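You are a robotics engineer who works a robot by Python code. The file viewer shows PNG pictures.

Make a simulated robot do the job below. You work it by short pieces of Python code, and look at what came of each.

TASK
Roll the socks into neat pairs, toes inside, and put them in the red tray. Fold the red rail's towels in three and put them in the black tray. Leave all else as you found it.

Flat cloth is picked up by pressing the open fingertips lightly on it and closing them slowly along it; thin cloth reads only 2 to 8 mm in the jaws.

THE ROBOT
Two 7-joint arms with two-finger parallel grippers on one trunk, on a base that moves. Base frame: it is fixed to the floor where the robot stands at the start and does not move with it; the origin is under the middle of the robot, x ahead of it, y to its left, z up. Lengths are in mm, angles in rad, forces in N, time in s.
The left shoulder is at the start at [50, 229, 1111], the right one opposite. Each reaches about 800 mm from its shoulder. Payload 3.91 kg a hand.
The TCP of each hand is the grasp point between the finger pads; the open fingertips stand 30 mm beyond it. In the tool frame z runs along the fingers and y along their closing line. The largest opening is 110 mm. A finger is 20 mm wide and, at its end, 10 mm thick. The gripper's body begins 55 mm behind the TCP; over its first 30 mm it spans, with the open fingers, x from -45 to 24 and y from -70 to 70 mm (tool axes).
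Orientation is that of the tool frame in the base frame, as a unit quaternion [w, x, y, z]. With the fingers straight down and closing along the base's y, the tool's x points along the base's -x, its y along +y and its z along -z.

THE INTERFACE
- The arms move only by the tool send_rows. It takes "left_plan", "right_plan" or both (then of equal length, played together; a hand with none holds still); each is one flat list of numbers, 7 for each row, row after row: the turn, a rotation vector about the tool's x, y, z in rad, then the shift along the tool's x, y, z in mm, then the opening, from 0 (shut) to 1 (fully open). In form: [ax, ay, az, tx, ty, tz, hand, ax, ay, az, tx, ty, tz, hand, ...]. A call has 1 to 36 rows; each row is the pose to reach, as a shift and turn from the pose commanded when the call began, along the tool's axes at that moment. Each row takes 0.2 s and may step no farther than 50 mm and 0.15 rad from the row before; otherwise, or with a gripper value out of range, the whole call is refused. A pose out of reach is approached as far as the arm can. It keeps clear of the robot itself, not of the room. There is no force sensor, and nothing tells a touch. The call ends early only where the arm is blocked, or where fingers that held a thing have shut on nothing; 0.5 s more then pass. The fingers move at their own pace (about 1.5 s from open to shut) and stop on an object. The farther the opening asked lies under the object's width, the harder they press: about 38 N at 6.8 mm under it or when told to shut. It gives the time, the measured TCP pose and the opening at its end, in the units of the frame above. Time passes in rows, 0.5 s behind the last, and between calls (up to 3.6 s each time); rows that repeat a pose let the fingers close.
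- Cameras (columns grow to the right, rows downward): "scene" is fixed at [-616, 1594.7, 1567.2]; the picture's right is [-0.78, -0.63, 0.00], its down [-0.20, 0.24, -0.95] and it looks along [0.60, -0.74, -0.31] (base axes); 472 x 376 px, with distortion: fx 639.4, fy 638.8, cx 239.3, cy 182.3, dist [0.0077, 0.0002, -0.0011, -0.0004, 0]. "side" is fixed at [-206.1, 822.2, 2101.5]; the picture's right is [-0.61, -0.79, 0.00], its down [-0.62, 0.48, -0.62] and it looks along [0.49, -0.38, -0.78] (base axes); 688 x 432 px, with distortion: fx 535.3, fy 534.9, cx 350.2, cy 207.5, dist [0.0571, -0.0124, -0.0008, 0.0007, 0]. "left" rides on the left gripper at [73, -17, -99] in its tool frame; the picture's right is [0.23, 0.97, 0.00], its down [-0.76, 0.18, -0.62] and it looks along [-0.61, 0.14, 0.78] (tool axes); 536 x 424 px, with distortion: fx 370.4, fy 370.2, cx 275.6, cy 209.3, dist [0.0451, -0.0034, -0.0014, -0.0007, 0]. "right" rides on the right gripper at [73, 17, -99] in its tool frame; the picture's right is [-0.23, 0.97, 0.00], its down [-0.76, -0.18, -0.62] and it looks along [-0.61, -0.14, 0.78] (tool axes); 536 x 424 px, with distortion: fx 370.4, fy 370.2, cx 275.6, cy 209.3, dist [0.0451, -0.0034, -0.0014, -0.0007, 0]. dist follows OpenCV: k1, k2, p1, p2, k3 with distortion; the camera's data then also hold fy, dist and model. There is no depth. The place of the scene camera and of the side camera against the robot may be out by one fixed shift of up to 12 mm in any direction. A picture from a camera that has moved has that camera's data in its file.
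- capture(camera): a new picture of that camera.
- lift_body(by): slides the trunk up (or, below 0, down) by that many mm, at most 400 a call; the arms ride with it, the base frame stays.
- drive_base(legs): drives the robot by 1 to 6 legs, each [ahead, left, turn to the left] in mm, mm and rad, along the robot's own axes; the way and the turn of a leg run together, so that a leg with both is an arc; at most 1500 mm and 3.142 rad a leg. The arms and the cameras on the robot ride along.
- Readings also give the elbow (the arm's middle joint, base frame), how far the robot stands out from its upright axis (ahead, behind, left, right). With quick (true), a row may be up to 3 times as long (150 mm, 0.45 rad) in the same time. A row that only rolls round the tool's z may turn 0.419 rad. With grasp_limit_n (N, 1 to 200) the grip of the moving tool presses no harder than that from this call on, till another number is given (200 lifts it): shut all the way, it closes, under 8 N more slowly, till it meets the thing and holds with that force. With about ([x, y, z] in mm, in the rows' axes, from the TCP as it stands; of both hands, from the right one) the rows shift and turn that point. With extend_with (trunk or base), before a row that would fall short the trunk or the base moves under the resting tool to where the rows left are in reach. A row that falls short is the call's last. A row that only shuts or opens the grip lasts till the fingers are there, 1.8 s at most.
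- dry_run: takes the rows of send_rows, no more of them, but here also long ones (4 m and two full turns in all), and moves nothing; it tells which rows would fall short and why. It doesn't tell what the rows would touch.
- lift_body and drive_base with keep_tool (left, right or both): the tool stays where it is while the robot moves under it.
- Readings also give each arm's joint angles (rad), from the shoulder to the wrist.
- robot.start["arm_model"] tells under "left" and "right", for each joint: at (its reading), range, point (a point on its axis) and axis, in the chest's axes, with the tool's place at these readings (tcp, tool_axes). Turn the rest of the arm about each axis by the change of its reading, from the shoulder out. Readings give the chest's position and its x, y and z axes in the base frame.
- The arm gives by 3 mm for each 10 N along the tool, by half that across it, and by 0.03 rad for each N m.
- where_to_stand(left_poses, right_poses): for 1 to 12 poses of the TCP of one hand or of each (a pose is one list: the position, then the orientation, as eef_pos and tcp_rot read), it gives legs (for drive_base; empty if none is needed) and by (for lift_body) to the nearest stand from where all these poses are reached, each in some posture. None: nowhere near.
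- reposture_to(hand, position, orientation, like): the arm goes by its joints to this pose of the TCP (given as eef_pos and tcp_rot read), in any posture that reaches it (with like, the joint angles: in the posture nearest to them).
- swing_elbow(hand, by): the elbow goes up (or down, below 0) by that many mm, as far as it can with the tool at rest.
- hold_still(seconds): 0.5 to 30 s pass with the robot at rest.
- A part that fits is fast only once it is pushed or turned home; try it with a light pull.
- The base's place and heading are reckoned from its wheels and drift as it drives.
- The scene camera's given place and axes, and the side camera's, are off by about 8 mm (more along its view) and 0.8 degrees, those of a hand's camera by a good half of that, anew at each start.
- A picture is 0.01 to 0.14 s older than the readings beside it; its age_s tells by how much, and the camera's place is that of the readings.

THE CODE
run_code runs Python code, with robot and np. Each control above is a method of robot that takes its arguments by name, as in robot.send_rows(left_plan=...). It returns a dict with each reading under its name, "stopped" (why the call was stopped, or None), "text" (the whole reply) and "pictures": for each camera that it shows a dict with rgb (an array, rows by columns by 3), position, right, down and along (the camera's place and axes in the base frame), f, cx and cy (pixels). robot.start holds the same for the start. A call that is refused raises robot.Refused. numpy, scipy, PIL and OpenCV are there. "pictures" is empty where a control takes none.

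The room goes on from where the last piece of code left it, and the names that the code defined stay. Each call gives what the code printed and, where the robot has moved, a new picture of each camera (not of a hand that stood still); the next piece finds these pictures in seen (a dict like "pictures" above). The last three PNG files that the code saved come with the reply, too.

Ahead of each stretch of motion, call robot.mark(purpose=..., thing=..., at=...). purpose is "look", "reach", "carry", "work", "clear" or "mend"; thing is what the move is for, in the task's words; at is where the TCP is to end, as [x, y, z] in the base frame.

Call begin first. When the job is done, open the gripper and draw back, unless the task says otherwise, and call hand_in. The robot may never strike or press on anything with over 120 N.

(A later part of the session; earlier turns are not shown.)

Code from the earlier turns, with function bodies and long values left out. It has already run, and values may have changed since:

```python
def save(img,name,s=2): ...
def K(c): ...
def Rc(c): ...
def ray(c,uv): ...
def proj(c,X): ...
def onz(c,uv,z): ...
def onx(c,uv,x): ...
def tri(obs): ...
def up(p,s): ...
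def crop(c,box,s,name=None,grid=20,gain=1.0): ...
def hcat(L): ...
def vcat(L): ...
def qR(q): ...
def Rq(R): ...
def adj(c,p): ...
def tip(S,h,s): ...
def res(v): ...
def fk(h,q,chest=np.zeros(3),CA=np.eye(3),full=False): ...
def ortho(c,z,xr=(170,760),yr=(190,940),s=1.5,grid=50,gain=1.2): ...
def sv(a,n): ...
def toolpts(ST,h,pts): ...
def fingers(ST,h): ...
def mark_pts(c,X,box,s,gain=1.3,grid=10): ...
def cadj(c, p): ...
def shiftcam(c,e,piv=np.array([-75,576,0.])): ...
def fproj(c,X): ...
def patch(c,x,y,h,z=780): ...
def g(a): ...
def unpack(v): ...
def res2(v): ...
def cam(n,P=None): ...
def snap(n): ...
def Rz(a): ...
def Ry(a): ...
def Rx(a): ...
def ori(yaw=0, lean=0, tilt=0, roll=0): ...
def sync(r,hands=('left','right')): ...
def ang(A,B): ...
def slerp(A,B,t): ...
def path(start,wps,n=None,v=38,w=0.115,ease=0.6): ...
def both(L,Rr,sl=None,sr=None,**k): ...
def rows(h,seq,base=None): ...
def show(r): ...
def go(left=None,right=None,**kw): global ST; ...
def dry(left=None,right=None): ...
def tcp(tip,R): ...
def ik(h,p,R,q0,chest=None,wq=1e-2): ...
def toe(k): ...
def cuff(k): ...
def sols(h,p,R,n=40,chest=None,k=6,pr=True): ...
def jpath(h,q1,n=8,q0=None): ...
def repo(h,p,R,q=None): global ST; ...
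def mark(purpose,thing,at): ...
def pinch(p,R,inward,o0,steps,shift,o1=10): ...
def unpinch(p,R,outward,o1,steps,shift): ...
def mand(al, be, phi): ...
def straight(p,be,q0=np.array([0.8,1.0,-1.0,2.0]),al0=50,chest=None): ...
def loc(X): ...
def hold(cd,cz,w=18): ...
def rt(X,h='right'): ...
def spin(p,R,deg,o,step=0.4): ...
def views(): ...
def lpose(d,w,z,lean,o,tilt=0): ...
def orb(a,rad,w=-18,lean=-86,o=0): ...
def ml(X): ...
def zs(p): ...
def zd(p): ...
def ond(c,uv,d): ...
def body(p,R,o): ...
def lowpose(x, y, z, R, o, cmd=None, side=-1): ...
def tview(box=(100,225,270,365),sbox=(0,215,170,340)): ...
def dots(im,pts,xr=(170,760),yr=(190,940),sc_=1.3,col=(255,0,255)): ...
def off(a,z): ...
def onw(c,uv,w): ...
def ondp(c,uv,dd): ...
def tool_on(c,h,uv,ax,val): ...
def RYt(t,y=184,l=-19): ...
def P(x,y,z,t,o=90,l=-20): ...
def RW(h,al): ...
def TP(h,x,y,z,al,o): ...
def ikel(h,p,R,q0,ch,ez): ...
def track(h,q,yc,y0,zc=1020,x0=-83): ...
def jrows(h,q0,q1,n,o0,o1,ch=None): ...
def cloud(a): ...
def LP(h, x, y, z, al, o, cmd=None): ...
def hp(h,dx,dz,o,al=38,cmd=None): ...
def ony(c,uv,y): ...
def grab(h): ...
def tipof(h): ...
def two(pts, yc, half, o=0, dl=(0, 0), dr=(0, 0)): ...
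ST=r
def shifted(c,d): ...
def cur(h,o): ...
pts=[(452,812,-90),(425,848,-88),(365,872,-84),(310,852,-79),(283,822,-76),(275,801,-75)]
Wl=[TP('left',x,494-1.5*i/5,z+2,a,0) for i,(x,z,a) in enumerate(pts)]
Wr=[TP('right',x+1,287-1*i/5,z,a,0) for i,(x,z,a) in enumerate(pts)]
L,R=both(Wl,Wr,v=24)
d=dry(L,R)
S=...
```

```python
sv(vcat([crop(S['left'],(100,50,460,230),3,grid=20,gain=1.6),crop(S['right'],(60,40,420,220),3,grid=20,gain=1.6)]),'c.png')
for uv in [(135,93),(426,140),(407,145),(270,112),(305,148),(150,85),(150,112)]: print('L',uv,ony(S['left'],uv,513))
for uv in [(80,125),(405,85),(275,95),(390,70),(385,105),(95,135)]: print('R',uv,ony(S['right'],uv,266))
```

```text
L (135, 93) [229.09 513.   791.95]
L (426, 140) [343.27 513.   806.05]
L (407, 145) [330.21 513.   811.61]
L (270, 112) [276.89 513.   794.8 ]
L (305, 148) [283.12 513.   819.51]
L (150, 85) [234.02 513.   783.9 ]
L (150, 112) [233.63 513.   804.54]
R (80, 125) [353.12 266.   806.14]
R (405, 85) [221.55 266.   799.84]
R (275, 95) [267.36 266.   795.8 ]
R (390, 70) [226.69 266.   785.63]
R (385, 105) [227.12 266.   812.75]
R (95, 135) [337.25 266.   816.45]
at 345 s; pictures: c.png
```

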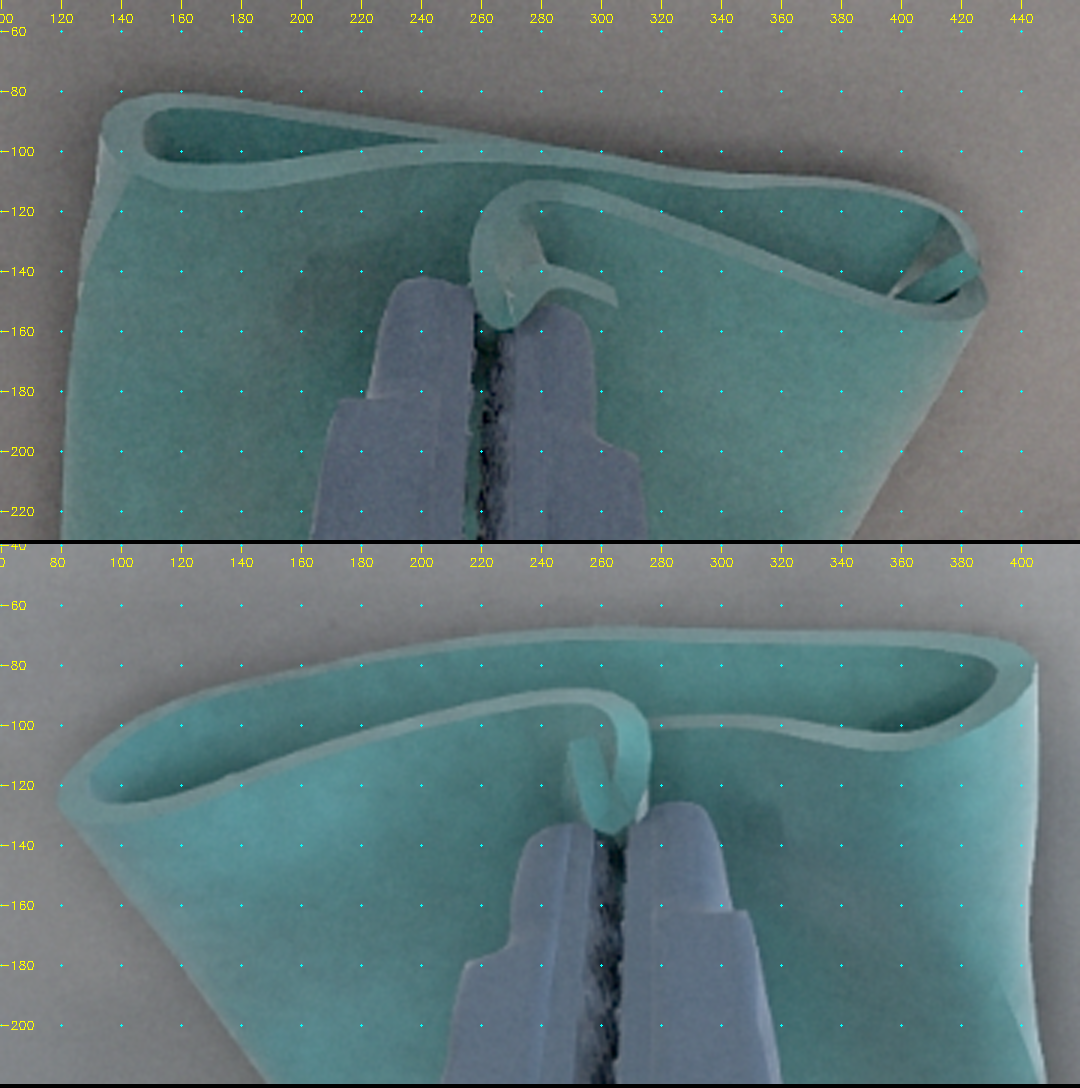

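```python
L0=[cur('left',34)]; R0=[cur('right',34)]
L=[TP('left',266,492.5,809,-81,52),TP('left',256,492.5,812,-87,64),TP('left',252,492.5,812,-90,66)]
R=[TP('right',267,288,807,-81,52),TP('right',257,290,810,-87,64),TP('right',253,291,810,-90,66)]
mark('clear','teal towel',L[-1][0]/2+R[-1][0]/2)
r=go(L0+L,R0+R,grasp_limit_n=200)
S={n:snap(n) for n in ('scene','side','left','right')}
sv(vcat([crop(S['left'],(110,50,490,260),3,grid=20,gain=1.6),crop(S['right'],(30,40,410,250),3,grid=20,gain=1.6)]),'c.png')
sv(hcat([ortho(S['side'],788,(170,420),(220,580),2),ortho(S['scene'],788,(170,420),(220,580),2,gain=1.5)]),'b.png')
```

```text
left [252.6 492.9 842.6] err [0.6 0.4 0.6] 0.005 grip 66.1 q [1.396, 0.576, -1.672, 2.135, 1.339, -1.482, 0.01] elb [234.0, 792.0, 1063.2]
right [251.8 291.3 839.7] err [-1.2  0.3 -0.3] 0.003 grip 66.5 q [1.407, 0.709, -1.695, 2.187, 1.335, -1.452, -0.073] elb [211.1, -5.3, 1069.1]
t 351.5 chest [-82.9, 411.4, 1111.7] stopped: None
at 352 s; pictures: scene, right, left, side, c.png, b.png
```

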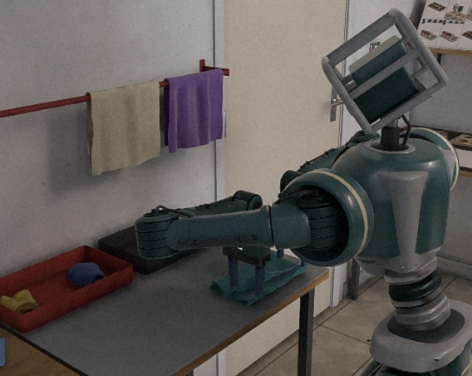

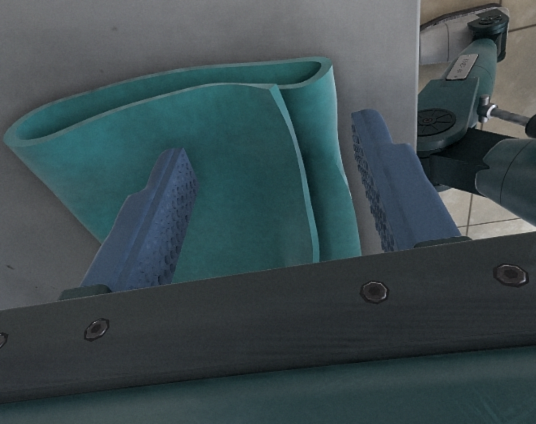

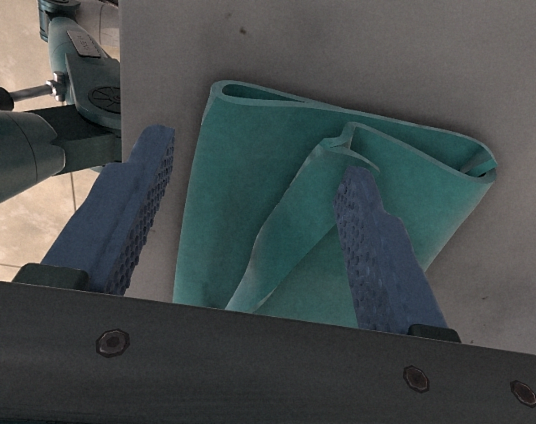

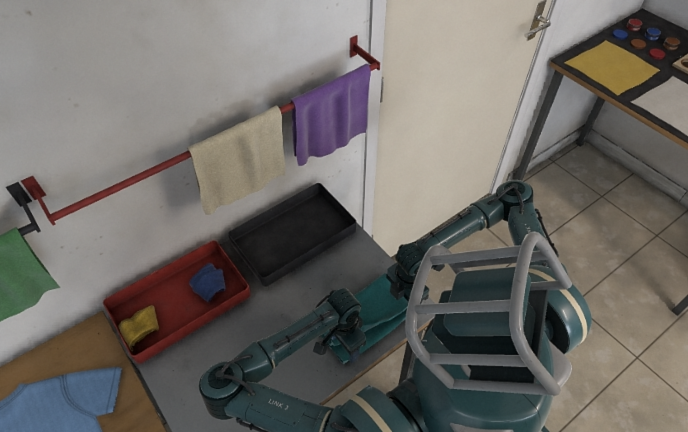

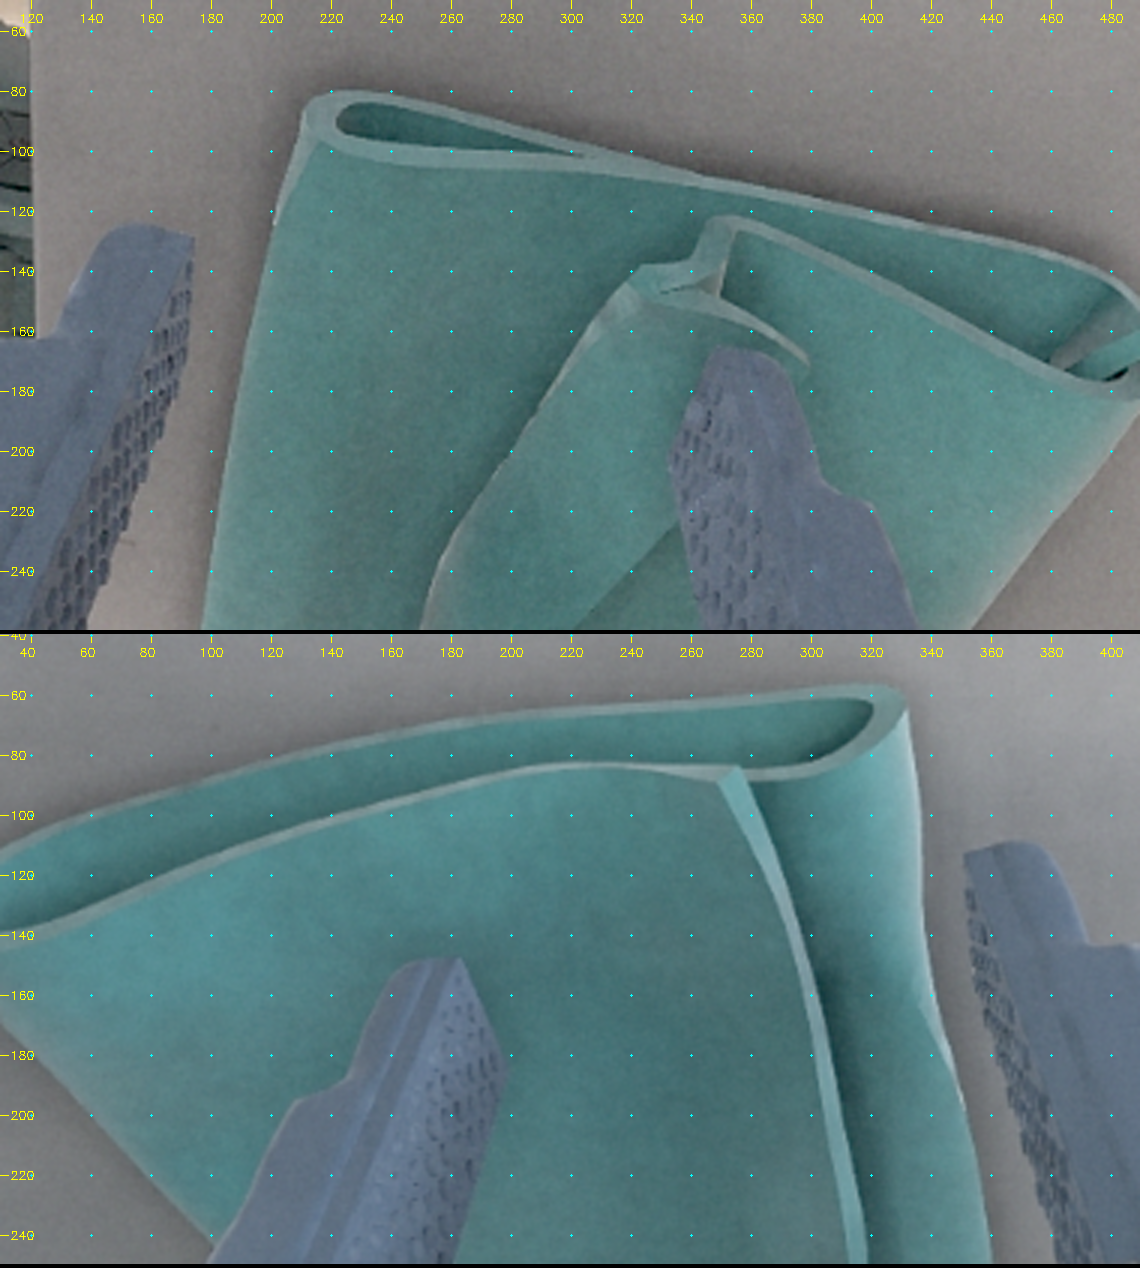

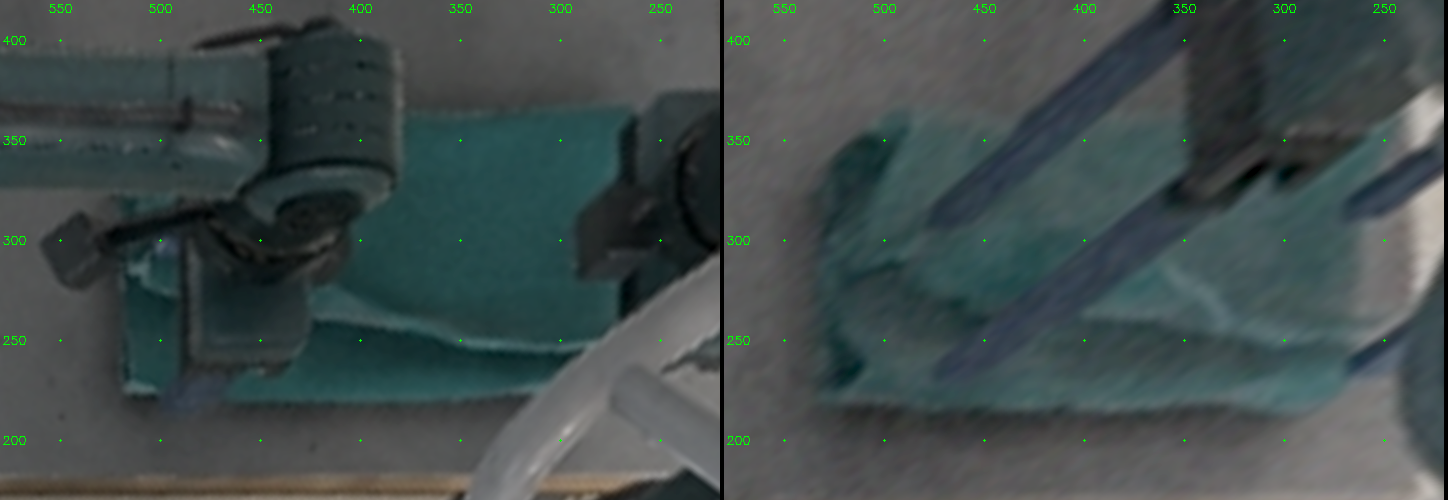

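```python
L=[TP('left',255,492.5,823,-90,66),TP('left',256,492.5,832,-90,66)]
mark('mend','teal towel',L[-1][0])
r=go(L,None)
S={n:snap(n) for n in ('scene','side','left','right')}
sv(crop(S['left'],(160,80,480,320),4,grid=20,gain=1.6),'c.png')
sv(hcat([ortho(S['side'],788,(170,420),(220,580),2),ortho(S['scene'],788,(170,420),(220,580),2,gain=1.5)]),'b.png')
```

```text
left [256.8 493.1 861.9] err [ 0.8  0.6 -0.1] 0.007 grip 66.1 q [1.429, 0.579, -1.639, 2.136, 1.389, -1.51, 0.002] elb [235.9, 793.1, 1073.1]
right [251.8 291.4 839.7] err [-1.2  0.4 -0.3] 0.004 grip 66.5 q [1.407, 0.707, -1.695, 2.187, 1.333, -1.452, -0.073] elb [211.1, -5.3, 1069.1]
t 352.3 chest [-83.0, 411.4, 1111.7] stopped: None
at 352 s; pictures: scene, left, side, c.png, b.png
```

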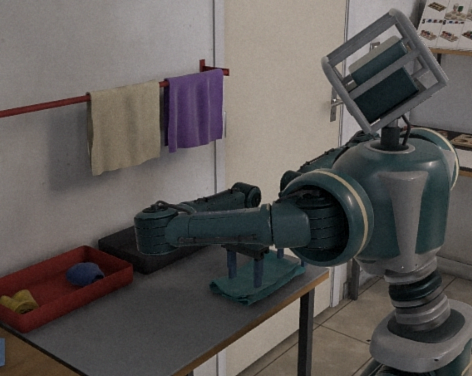

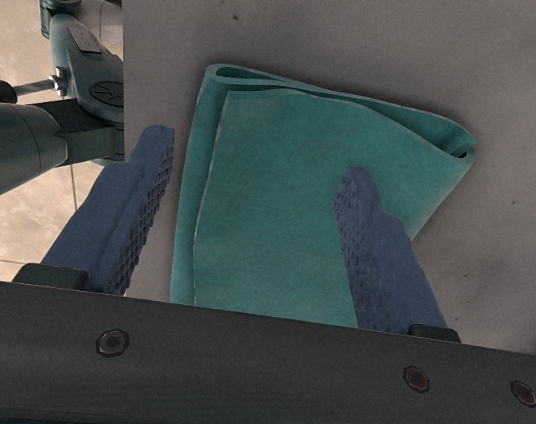

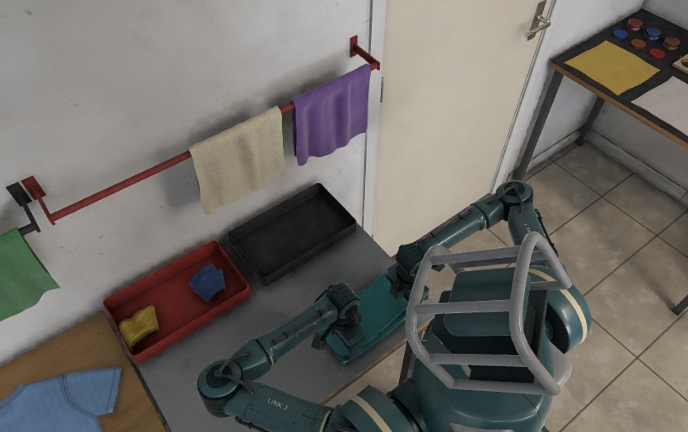

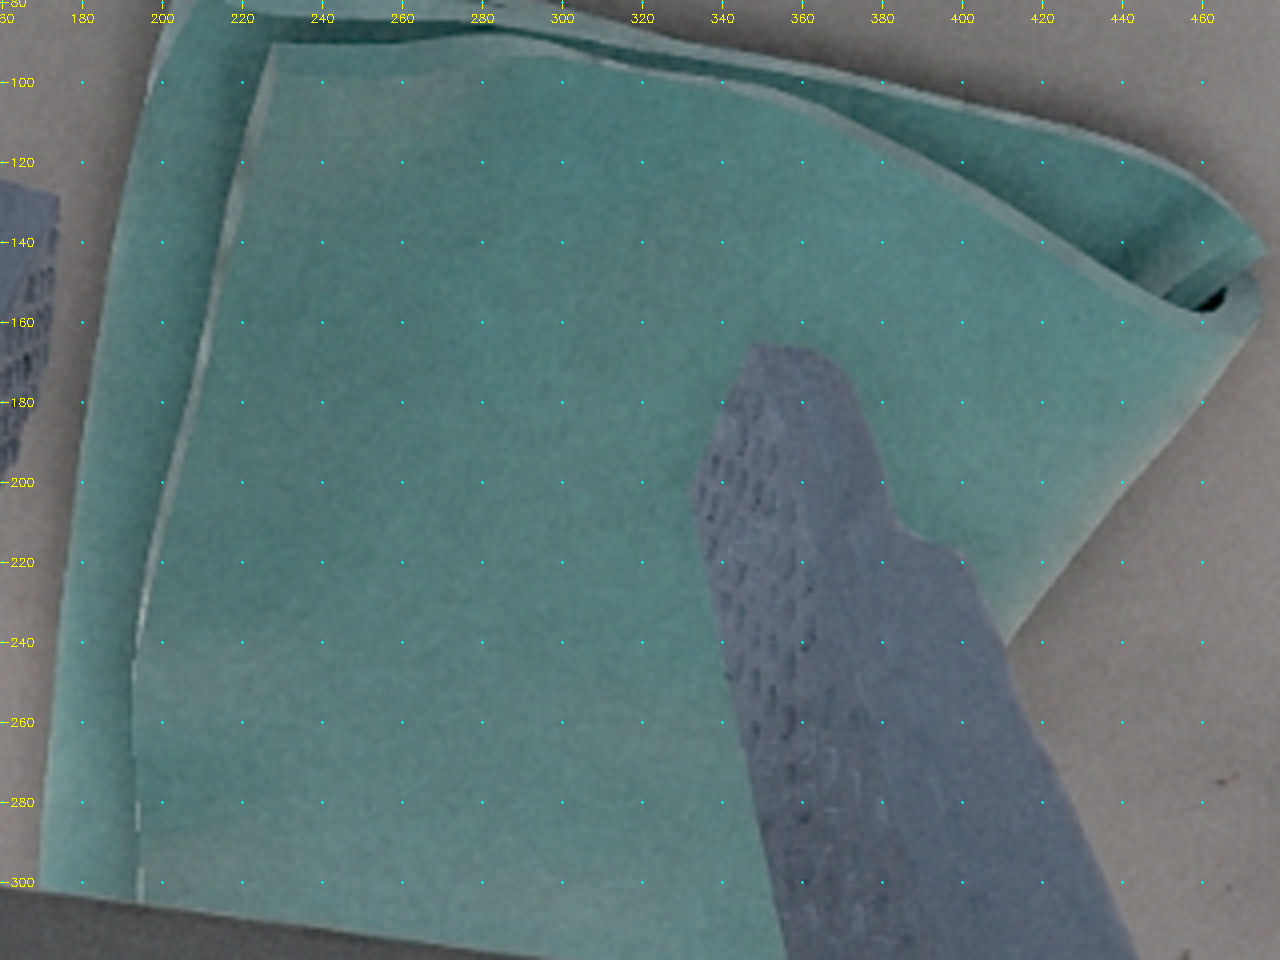

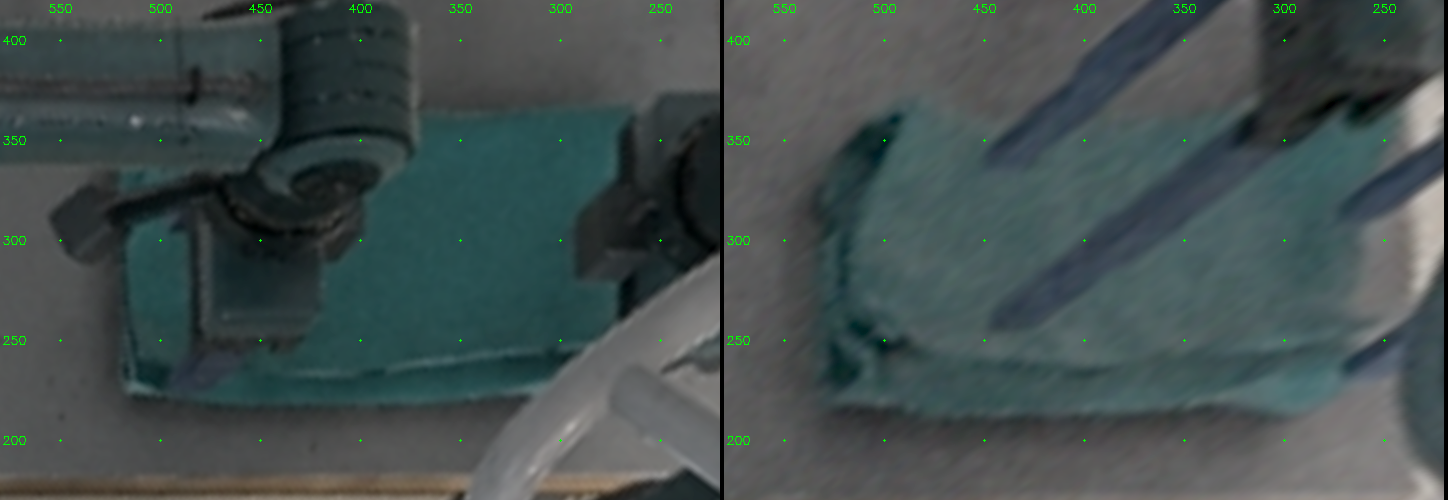

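```python
def FP(h,x,y,z,al,o,cmd=None):
    # far/upper pad's tip at x,z
    a=np.radians(al); n=np.array([-np.sin(a),0,np.cos(a)]); R=RW(h,al)
    return (tcp(np.array([x,y,z])-n*o/2,R),R,o if cmd is None else cmd)
sv(hcat([ortho(S['left'],794,(190,390),(420,540),4,grid=20,gain=1.6),ortho(S['right'],792,(190,390),(240,360),4,grid=20,gain=1.6)]),'a.png')
```

```text
at 352 s; pictures: a.png
```

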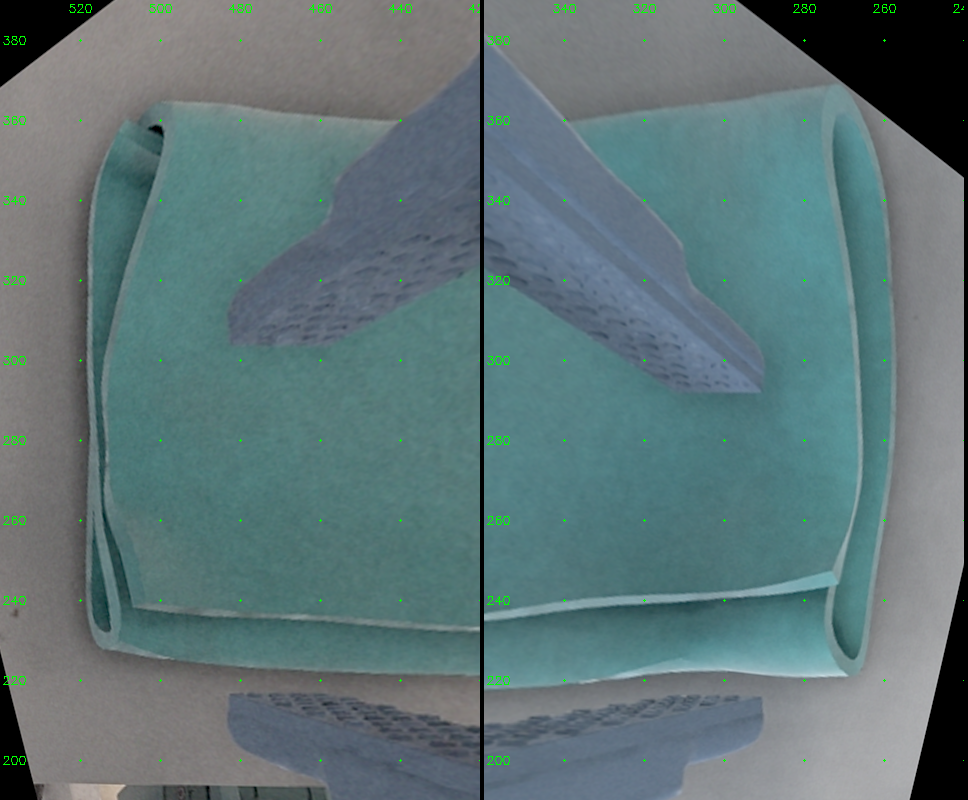

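```python
Wl=[FP('left',272,491,808,-85,56),FP('left',267,490,790,-82,52)]
Wr=[FP('right',272,292,803,-85,56),FP('right',267,292,787.5,-82,52)]
L,R=both(Wl,Wr,n=4)
mark('reach','teal towel',L[-1][0]/2+R[-1][0]/2)
r=go(L,R)
```

```text
left [237.4 490.2 816.6] err [0.32 0.2  0.51] 0.007 grip 51.4 q [1.342, 0.559, -1.758, 2.232, 1.08, -1.473, 0.162] elb [233.2, 787.1, 1046.9]
right [236.3 292.1 814.5] err [-0.78  0.1   0.91] 0.003 grip 51.8 q [1.344, 0.709, -1.773, 2.293, 1.065, -1.433, 0.075] elb [207.0, -4.9, 1053.2]
t 353.7 chest [-83.0, 411.4, 1111.8] stopped: None
at 354 s; pictures: scene, right, left, side
```

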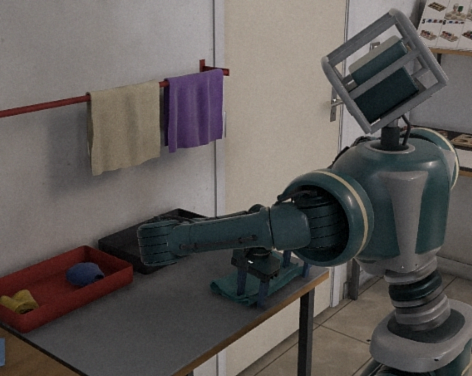

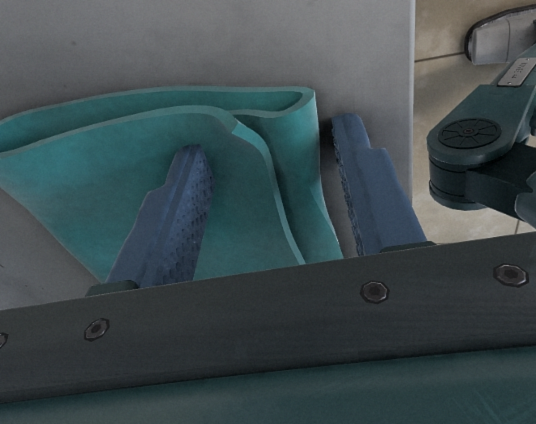

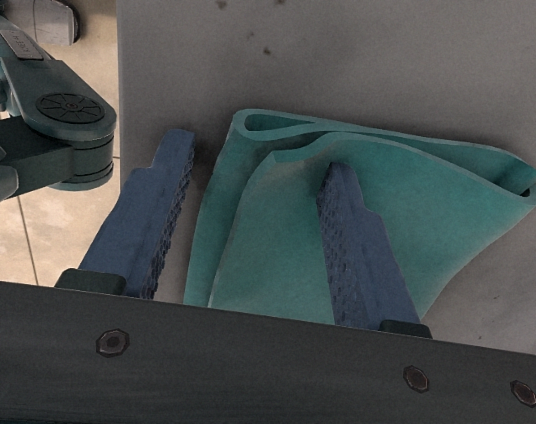

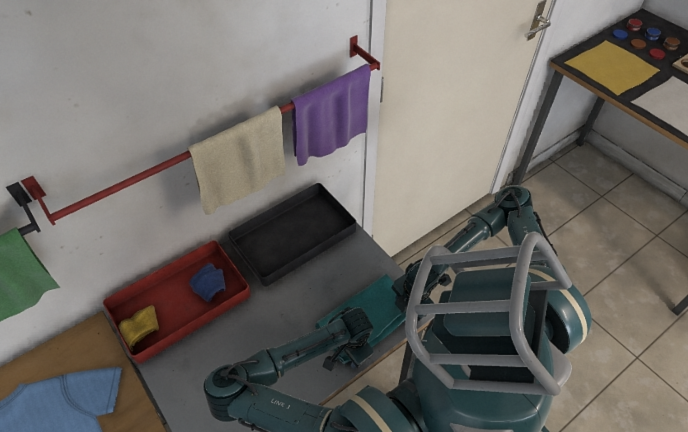

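```python
seq=[(48,-82),(41,-81),(34,-80),(27,-78.5),(20,-77),(14,-76)]
L=[FP('left',267,490,788,a,o) for o,a in seq]+[FP('left',267,490,788,-76,12,0)]*2
R=[FP('right',267,292,786.3,a,o) for o,a in seq]+[FP('right',267,292,786.3,-76,12,0)]*2
mark('work','teal towel',L[-1][0]/2+R[-1][0]/2)
r=go(L,R,grasp_limit_n=15)
S={n:snap(n) for n in ('left','right')}
sv(vcat([crop(S['left'],(150,70,510,260),3,grid=20,gain=1.6),crop(S['right'],(20,50,380,240),3,grid=20,gain=1.6)]),'c.png')
```

```text
left [254.4 489.8 816.9] err [ 0.48 -0.2   1.24] 0.010 grip 15.4 q [1.347, 0.553, -1.777, 2.232, 0.969, -1.48, 0.183] elb [233.8, 786.1, 1047.0]
right [253.  292.5 815.5] err [-0.92  0.5   1.54] 0.006 grip 17.5 q [1.344, 0.702, -1.789, 2.297, 0.946, -1.442, 0.103] elb [208.0, -4.2, 1052.1]
t 356.0 chest [-83.2, 411.6, 1111.8] stopped: None
at 356 s; pictures: scene, right, left, side, c.png
```

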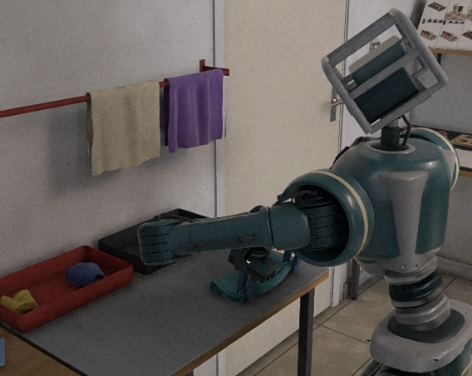

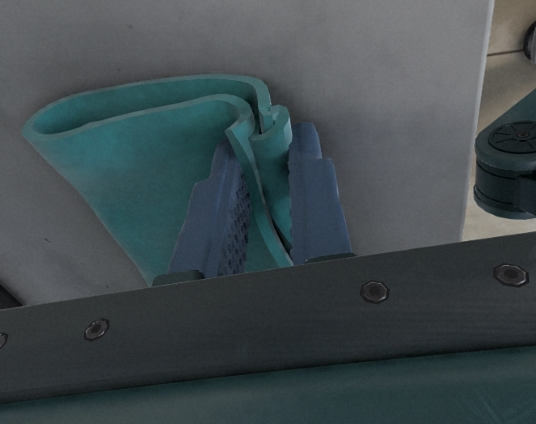

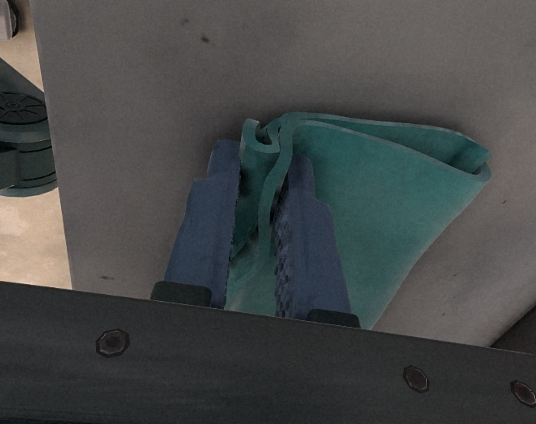

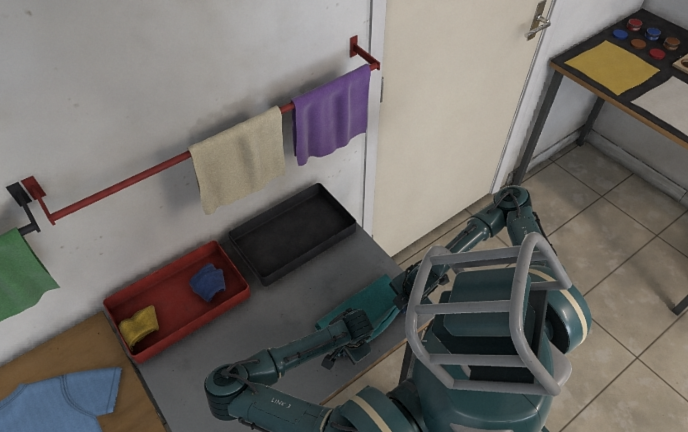

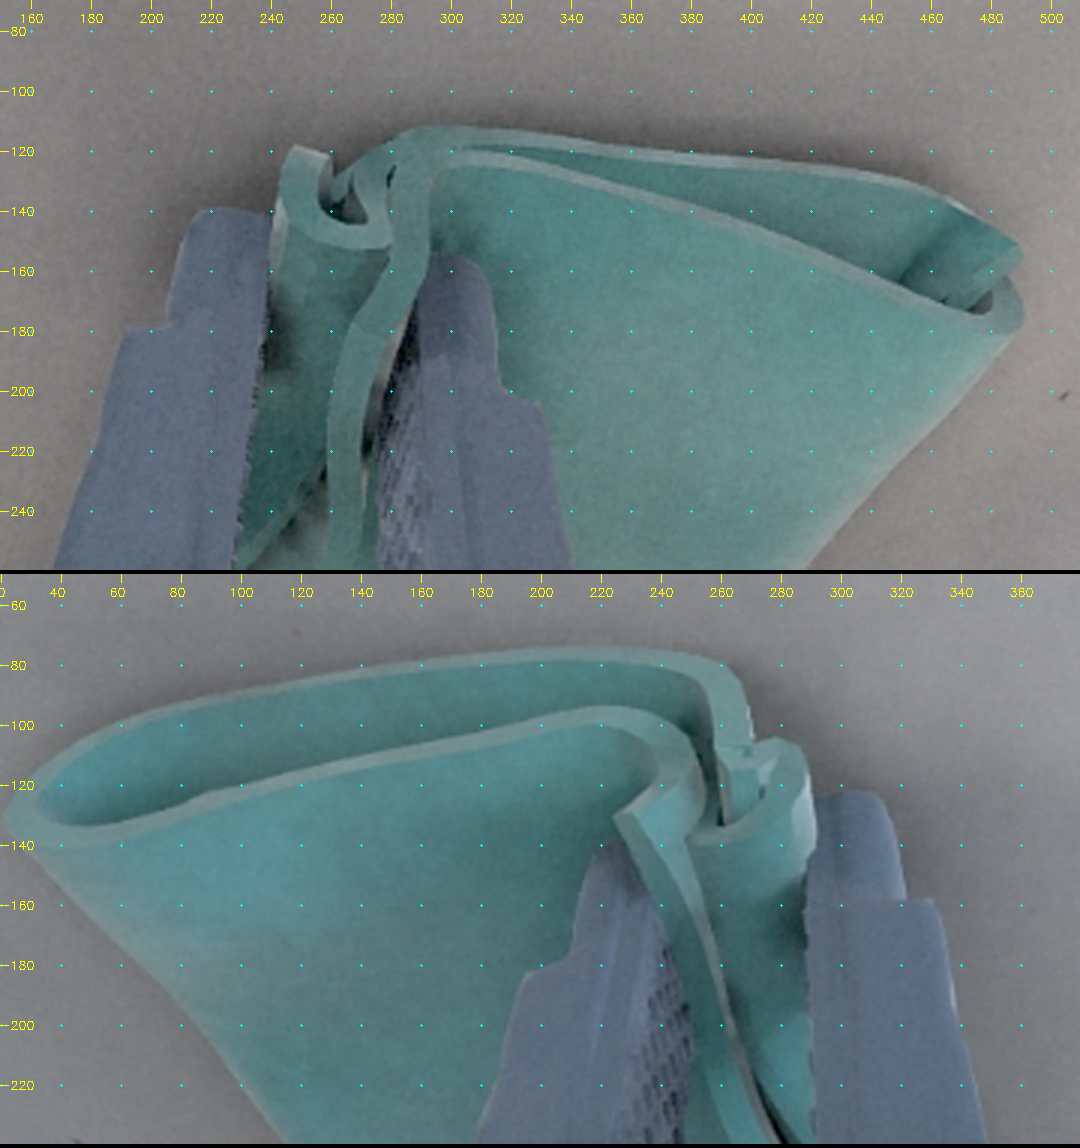

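```python
S={n:snap(n) for n in ('scene','side')}
sv(hcat([ortho(S['side'],823,(500,780),(200,600),2,grid=20,gain=2.0),ortho(S['side'],778,(500,780),(200,600),2,grid=20,gain=2.0)]),'a.png')
sv(crop(S['side'],(220,170,370,295),7,grid=10,gain=2.2),'b.png')
```

```text
at 356 s; pictures: a.png, b.png
```

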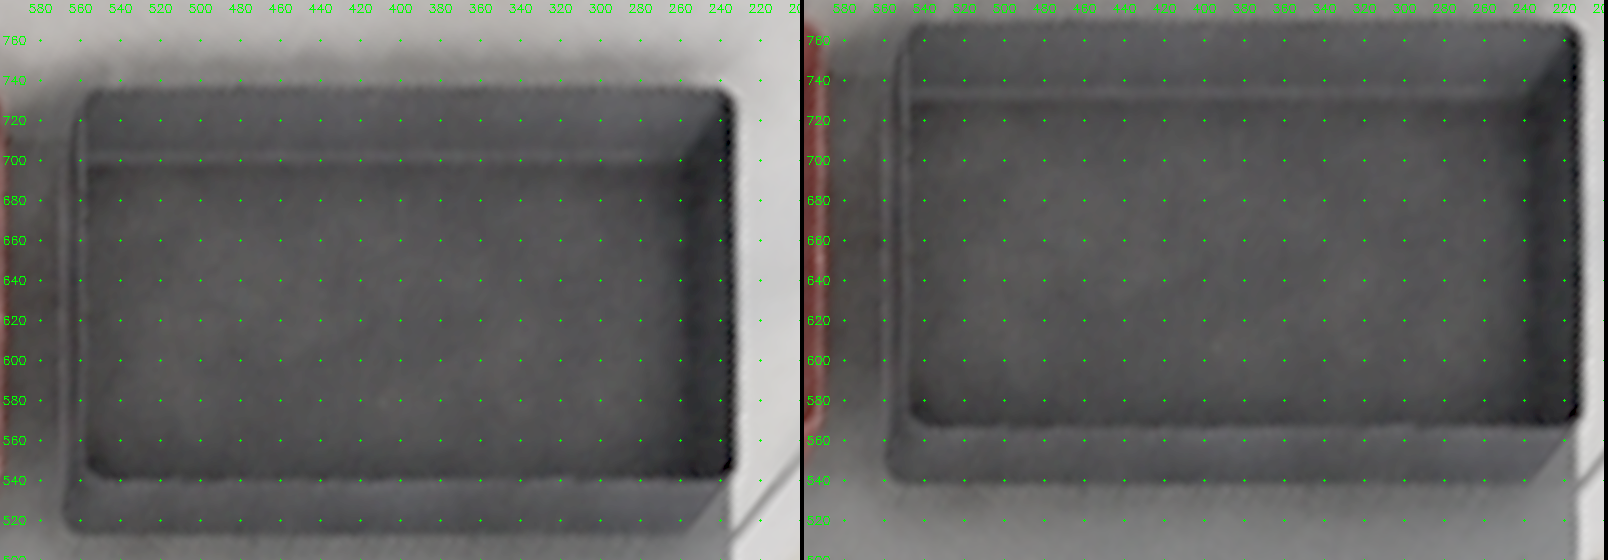

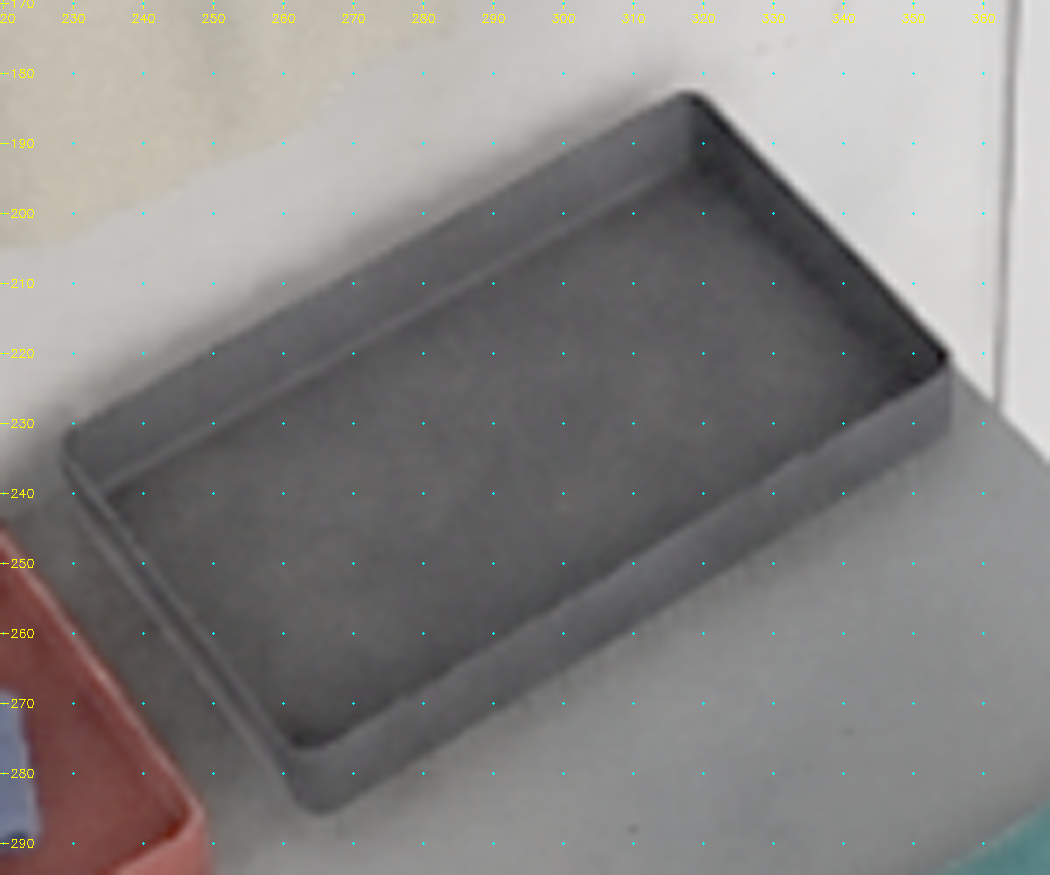

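```python
pts=[(266,830,-74),(290,890,-69),(360,935,-60),(490,945,-47)]
Wl=[TP('left',x,490+5*(i+1)/4,z+1.5,a,0) for i,(x,z,a) in enumerate(pts)]
Wr=[TP('right',x,292+5*(i+1)/4,z,a,0) for i,(x,z,a) in enumerate(pts)]
L,R=both(Wl,Wr,v=30); print(len(L)); d=dry(L,R)
if 'every row' in d['text']:
    mark('carry','teal towel',L[-1][0]/2+R[-1][0]/2)
    r=go(L,R)
    S={n:snap(n) for n in ('scene','side','left','right')}
    sv(crop(S['scene'],(130,180,270,290),7,grid=10,gain=1.6),'b.png')
```

```text
12
every row is in reach
left [470.3 495.4 968. ] err [ 0.76  0.4  -0.44] 0.003 grip 13.6 q [1.621, 0.534, -1.644, 1.847, 0.859, -1.351, -0.154] elb [245.0, 780.3, 1123.0]
right [468.8 296.9 966.8] err [-0.74 -0.1  -0.14] 0.004 grip 14.3 q [1.607, 0.621, -1.63, 1.888, 0.857, -1.33, -0.201] elb [230.2, 16.9, 1118.9]
t 359.0 chest [-82.9, 411.3, 1111.0] stopped: None
at 359 s; pictures: scene, right, left, side, b.png
```

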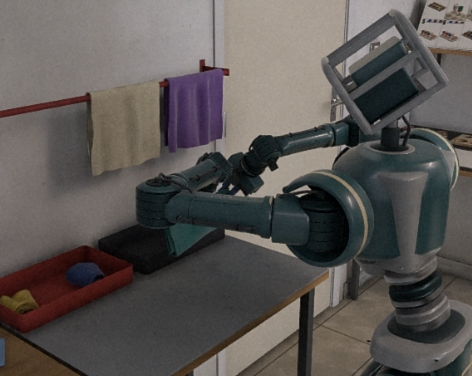

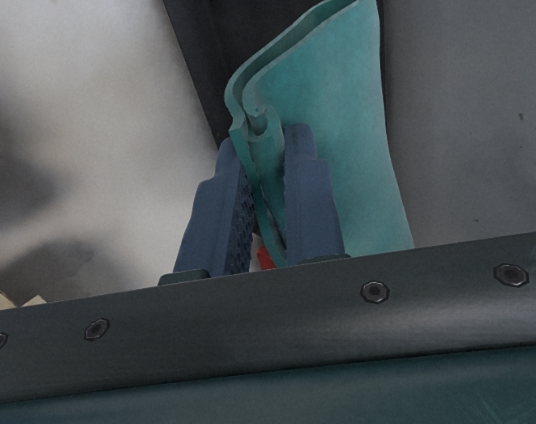

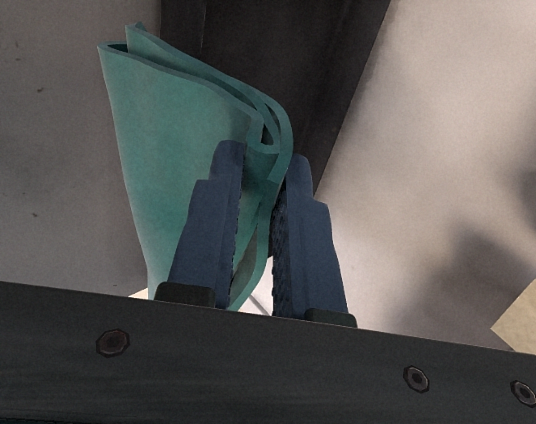

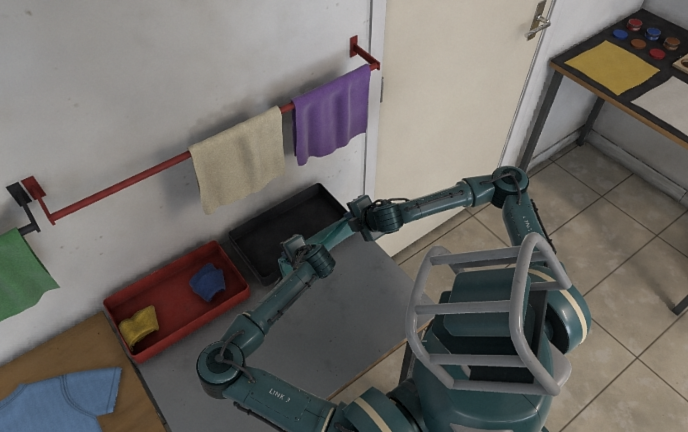

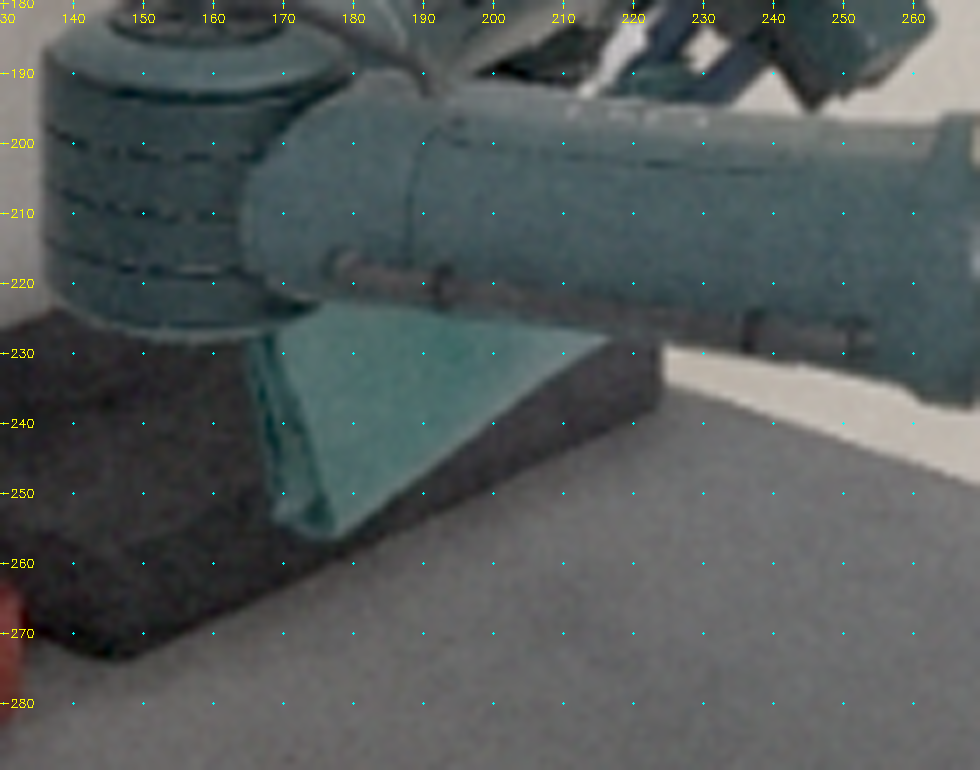

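```python
print(tri([(S['scene'],(176,256)),(S['left'],(99,47))]))
print(tri([(S['scene'],(169,254)),(S['left'],(138,23))]))
for uv in [(176,257),(169,254),(165,230)]: print(ony(S['scene'],uv,517))
sv(hcat([crop(S['left'],(80,0,340,220),3,grid=20,gain=1.6),crop(S['right'],(190,0,420,220),3,grid=20,gain=1.6)]),'c.png')
```

```text
(array([482.96, 499.41, 825.81]), [array([0.5, 0. ]), array([ 1.8, -1.8])])
(array([499.61, 511.92, 831.3 ]), [array([-0.4, -0.1]), array([-1.5,  1.1])])
[467.3  517.   834.26]
[493.06 517.   834.99]
[505.31 517.   900.52]
at 359 s; pictures: c.png
```

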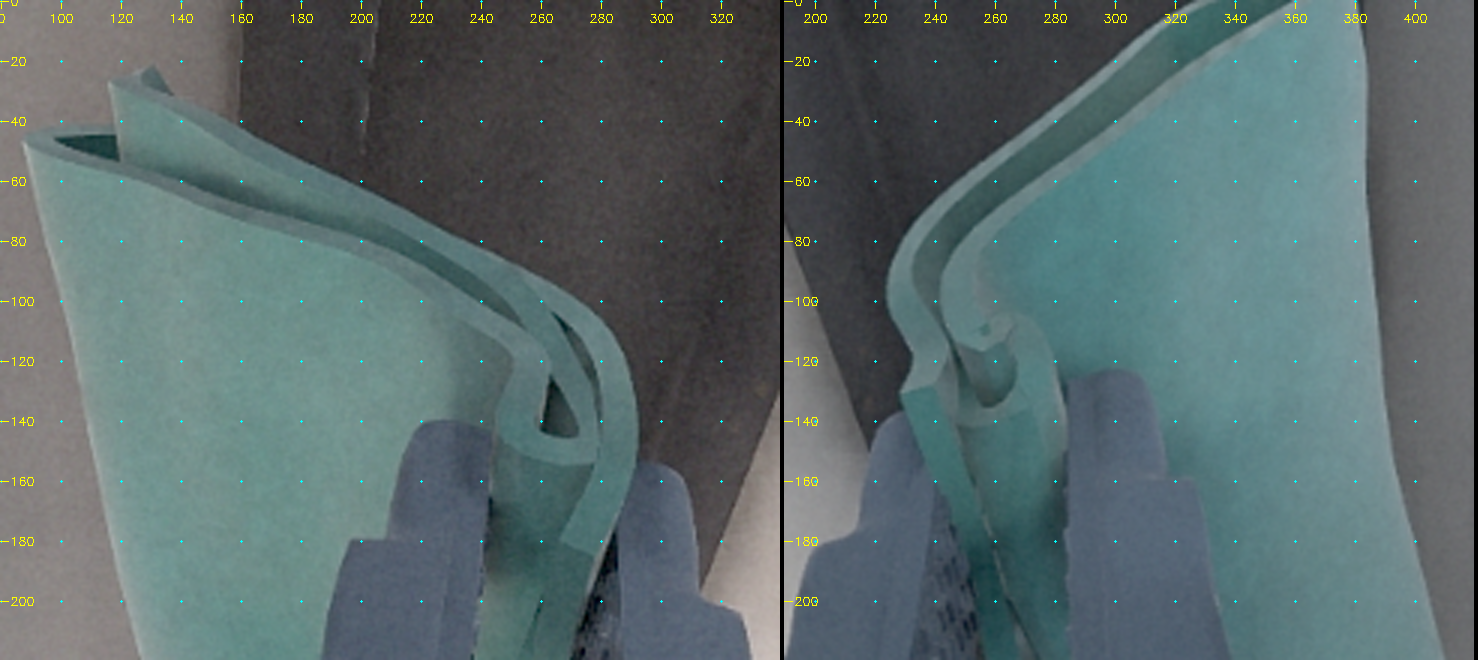

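```python
pts=[(530,960,-44),(570,958,-42),(620,935,-39),(672,917,-37),(709,908,-36)]
Wl=[TP('left',x,496,z+1.5,a,0) for i,(x,z,a) in enumerate(pts)]
Wr=[TP('right',x,298,z,a,0) for i,(x,z,a) in enumerate(pts)]
L,R=both(Wl,Wr,v=28); print(len(L)); d=dry(L,R)
if 'every row' in d['text']:
    mark('carry','teal towel',L[-1][0]/2+R[-1][0]/2)
    r=go(L,R)
    S={n:snap(n) for n in ('scene','side','left','right')}
    sv(crop(S['scene'],(80,150,240,290),6,grid=10,gain=1.8),'b.png')
```

```text
9
every row is in reach
left [685.4 496.5 926.8] err [ 0.67  0.5  -0.33] 0.004 grip 8.8 q [1.489, 0.101, -1.682, 0.709, 0.848, -0.742, -0.571] elb [277.1, 651.1, 1079.9]
right [683.4 298.4 925. ] err [-1.33  0.4  -0.63] 0.007 grip 12.6 q [1.475, 0.176, -1.642, 0.78, 0.822, -0.747, -0.593] elb [274.0, 147.1, 1076.0]
t 363.3 chest [-82.7, 411.3, 1107.2] stopped: None
at 363 s; pictures: scene, right, left, side, b.png
```

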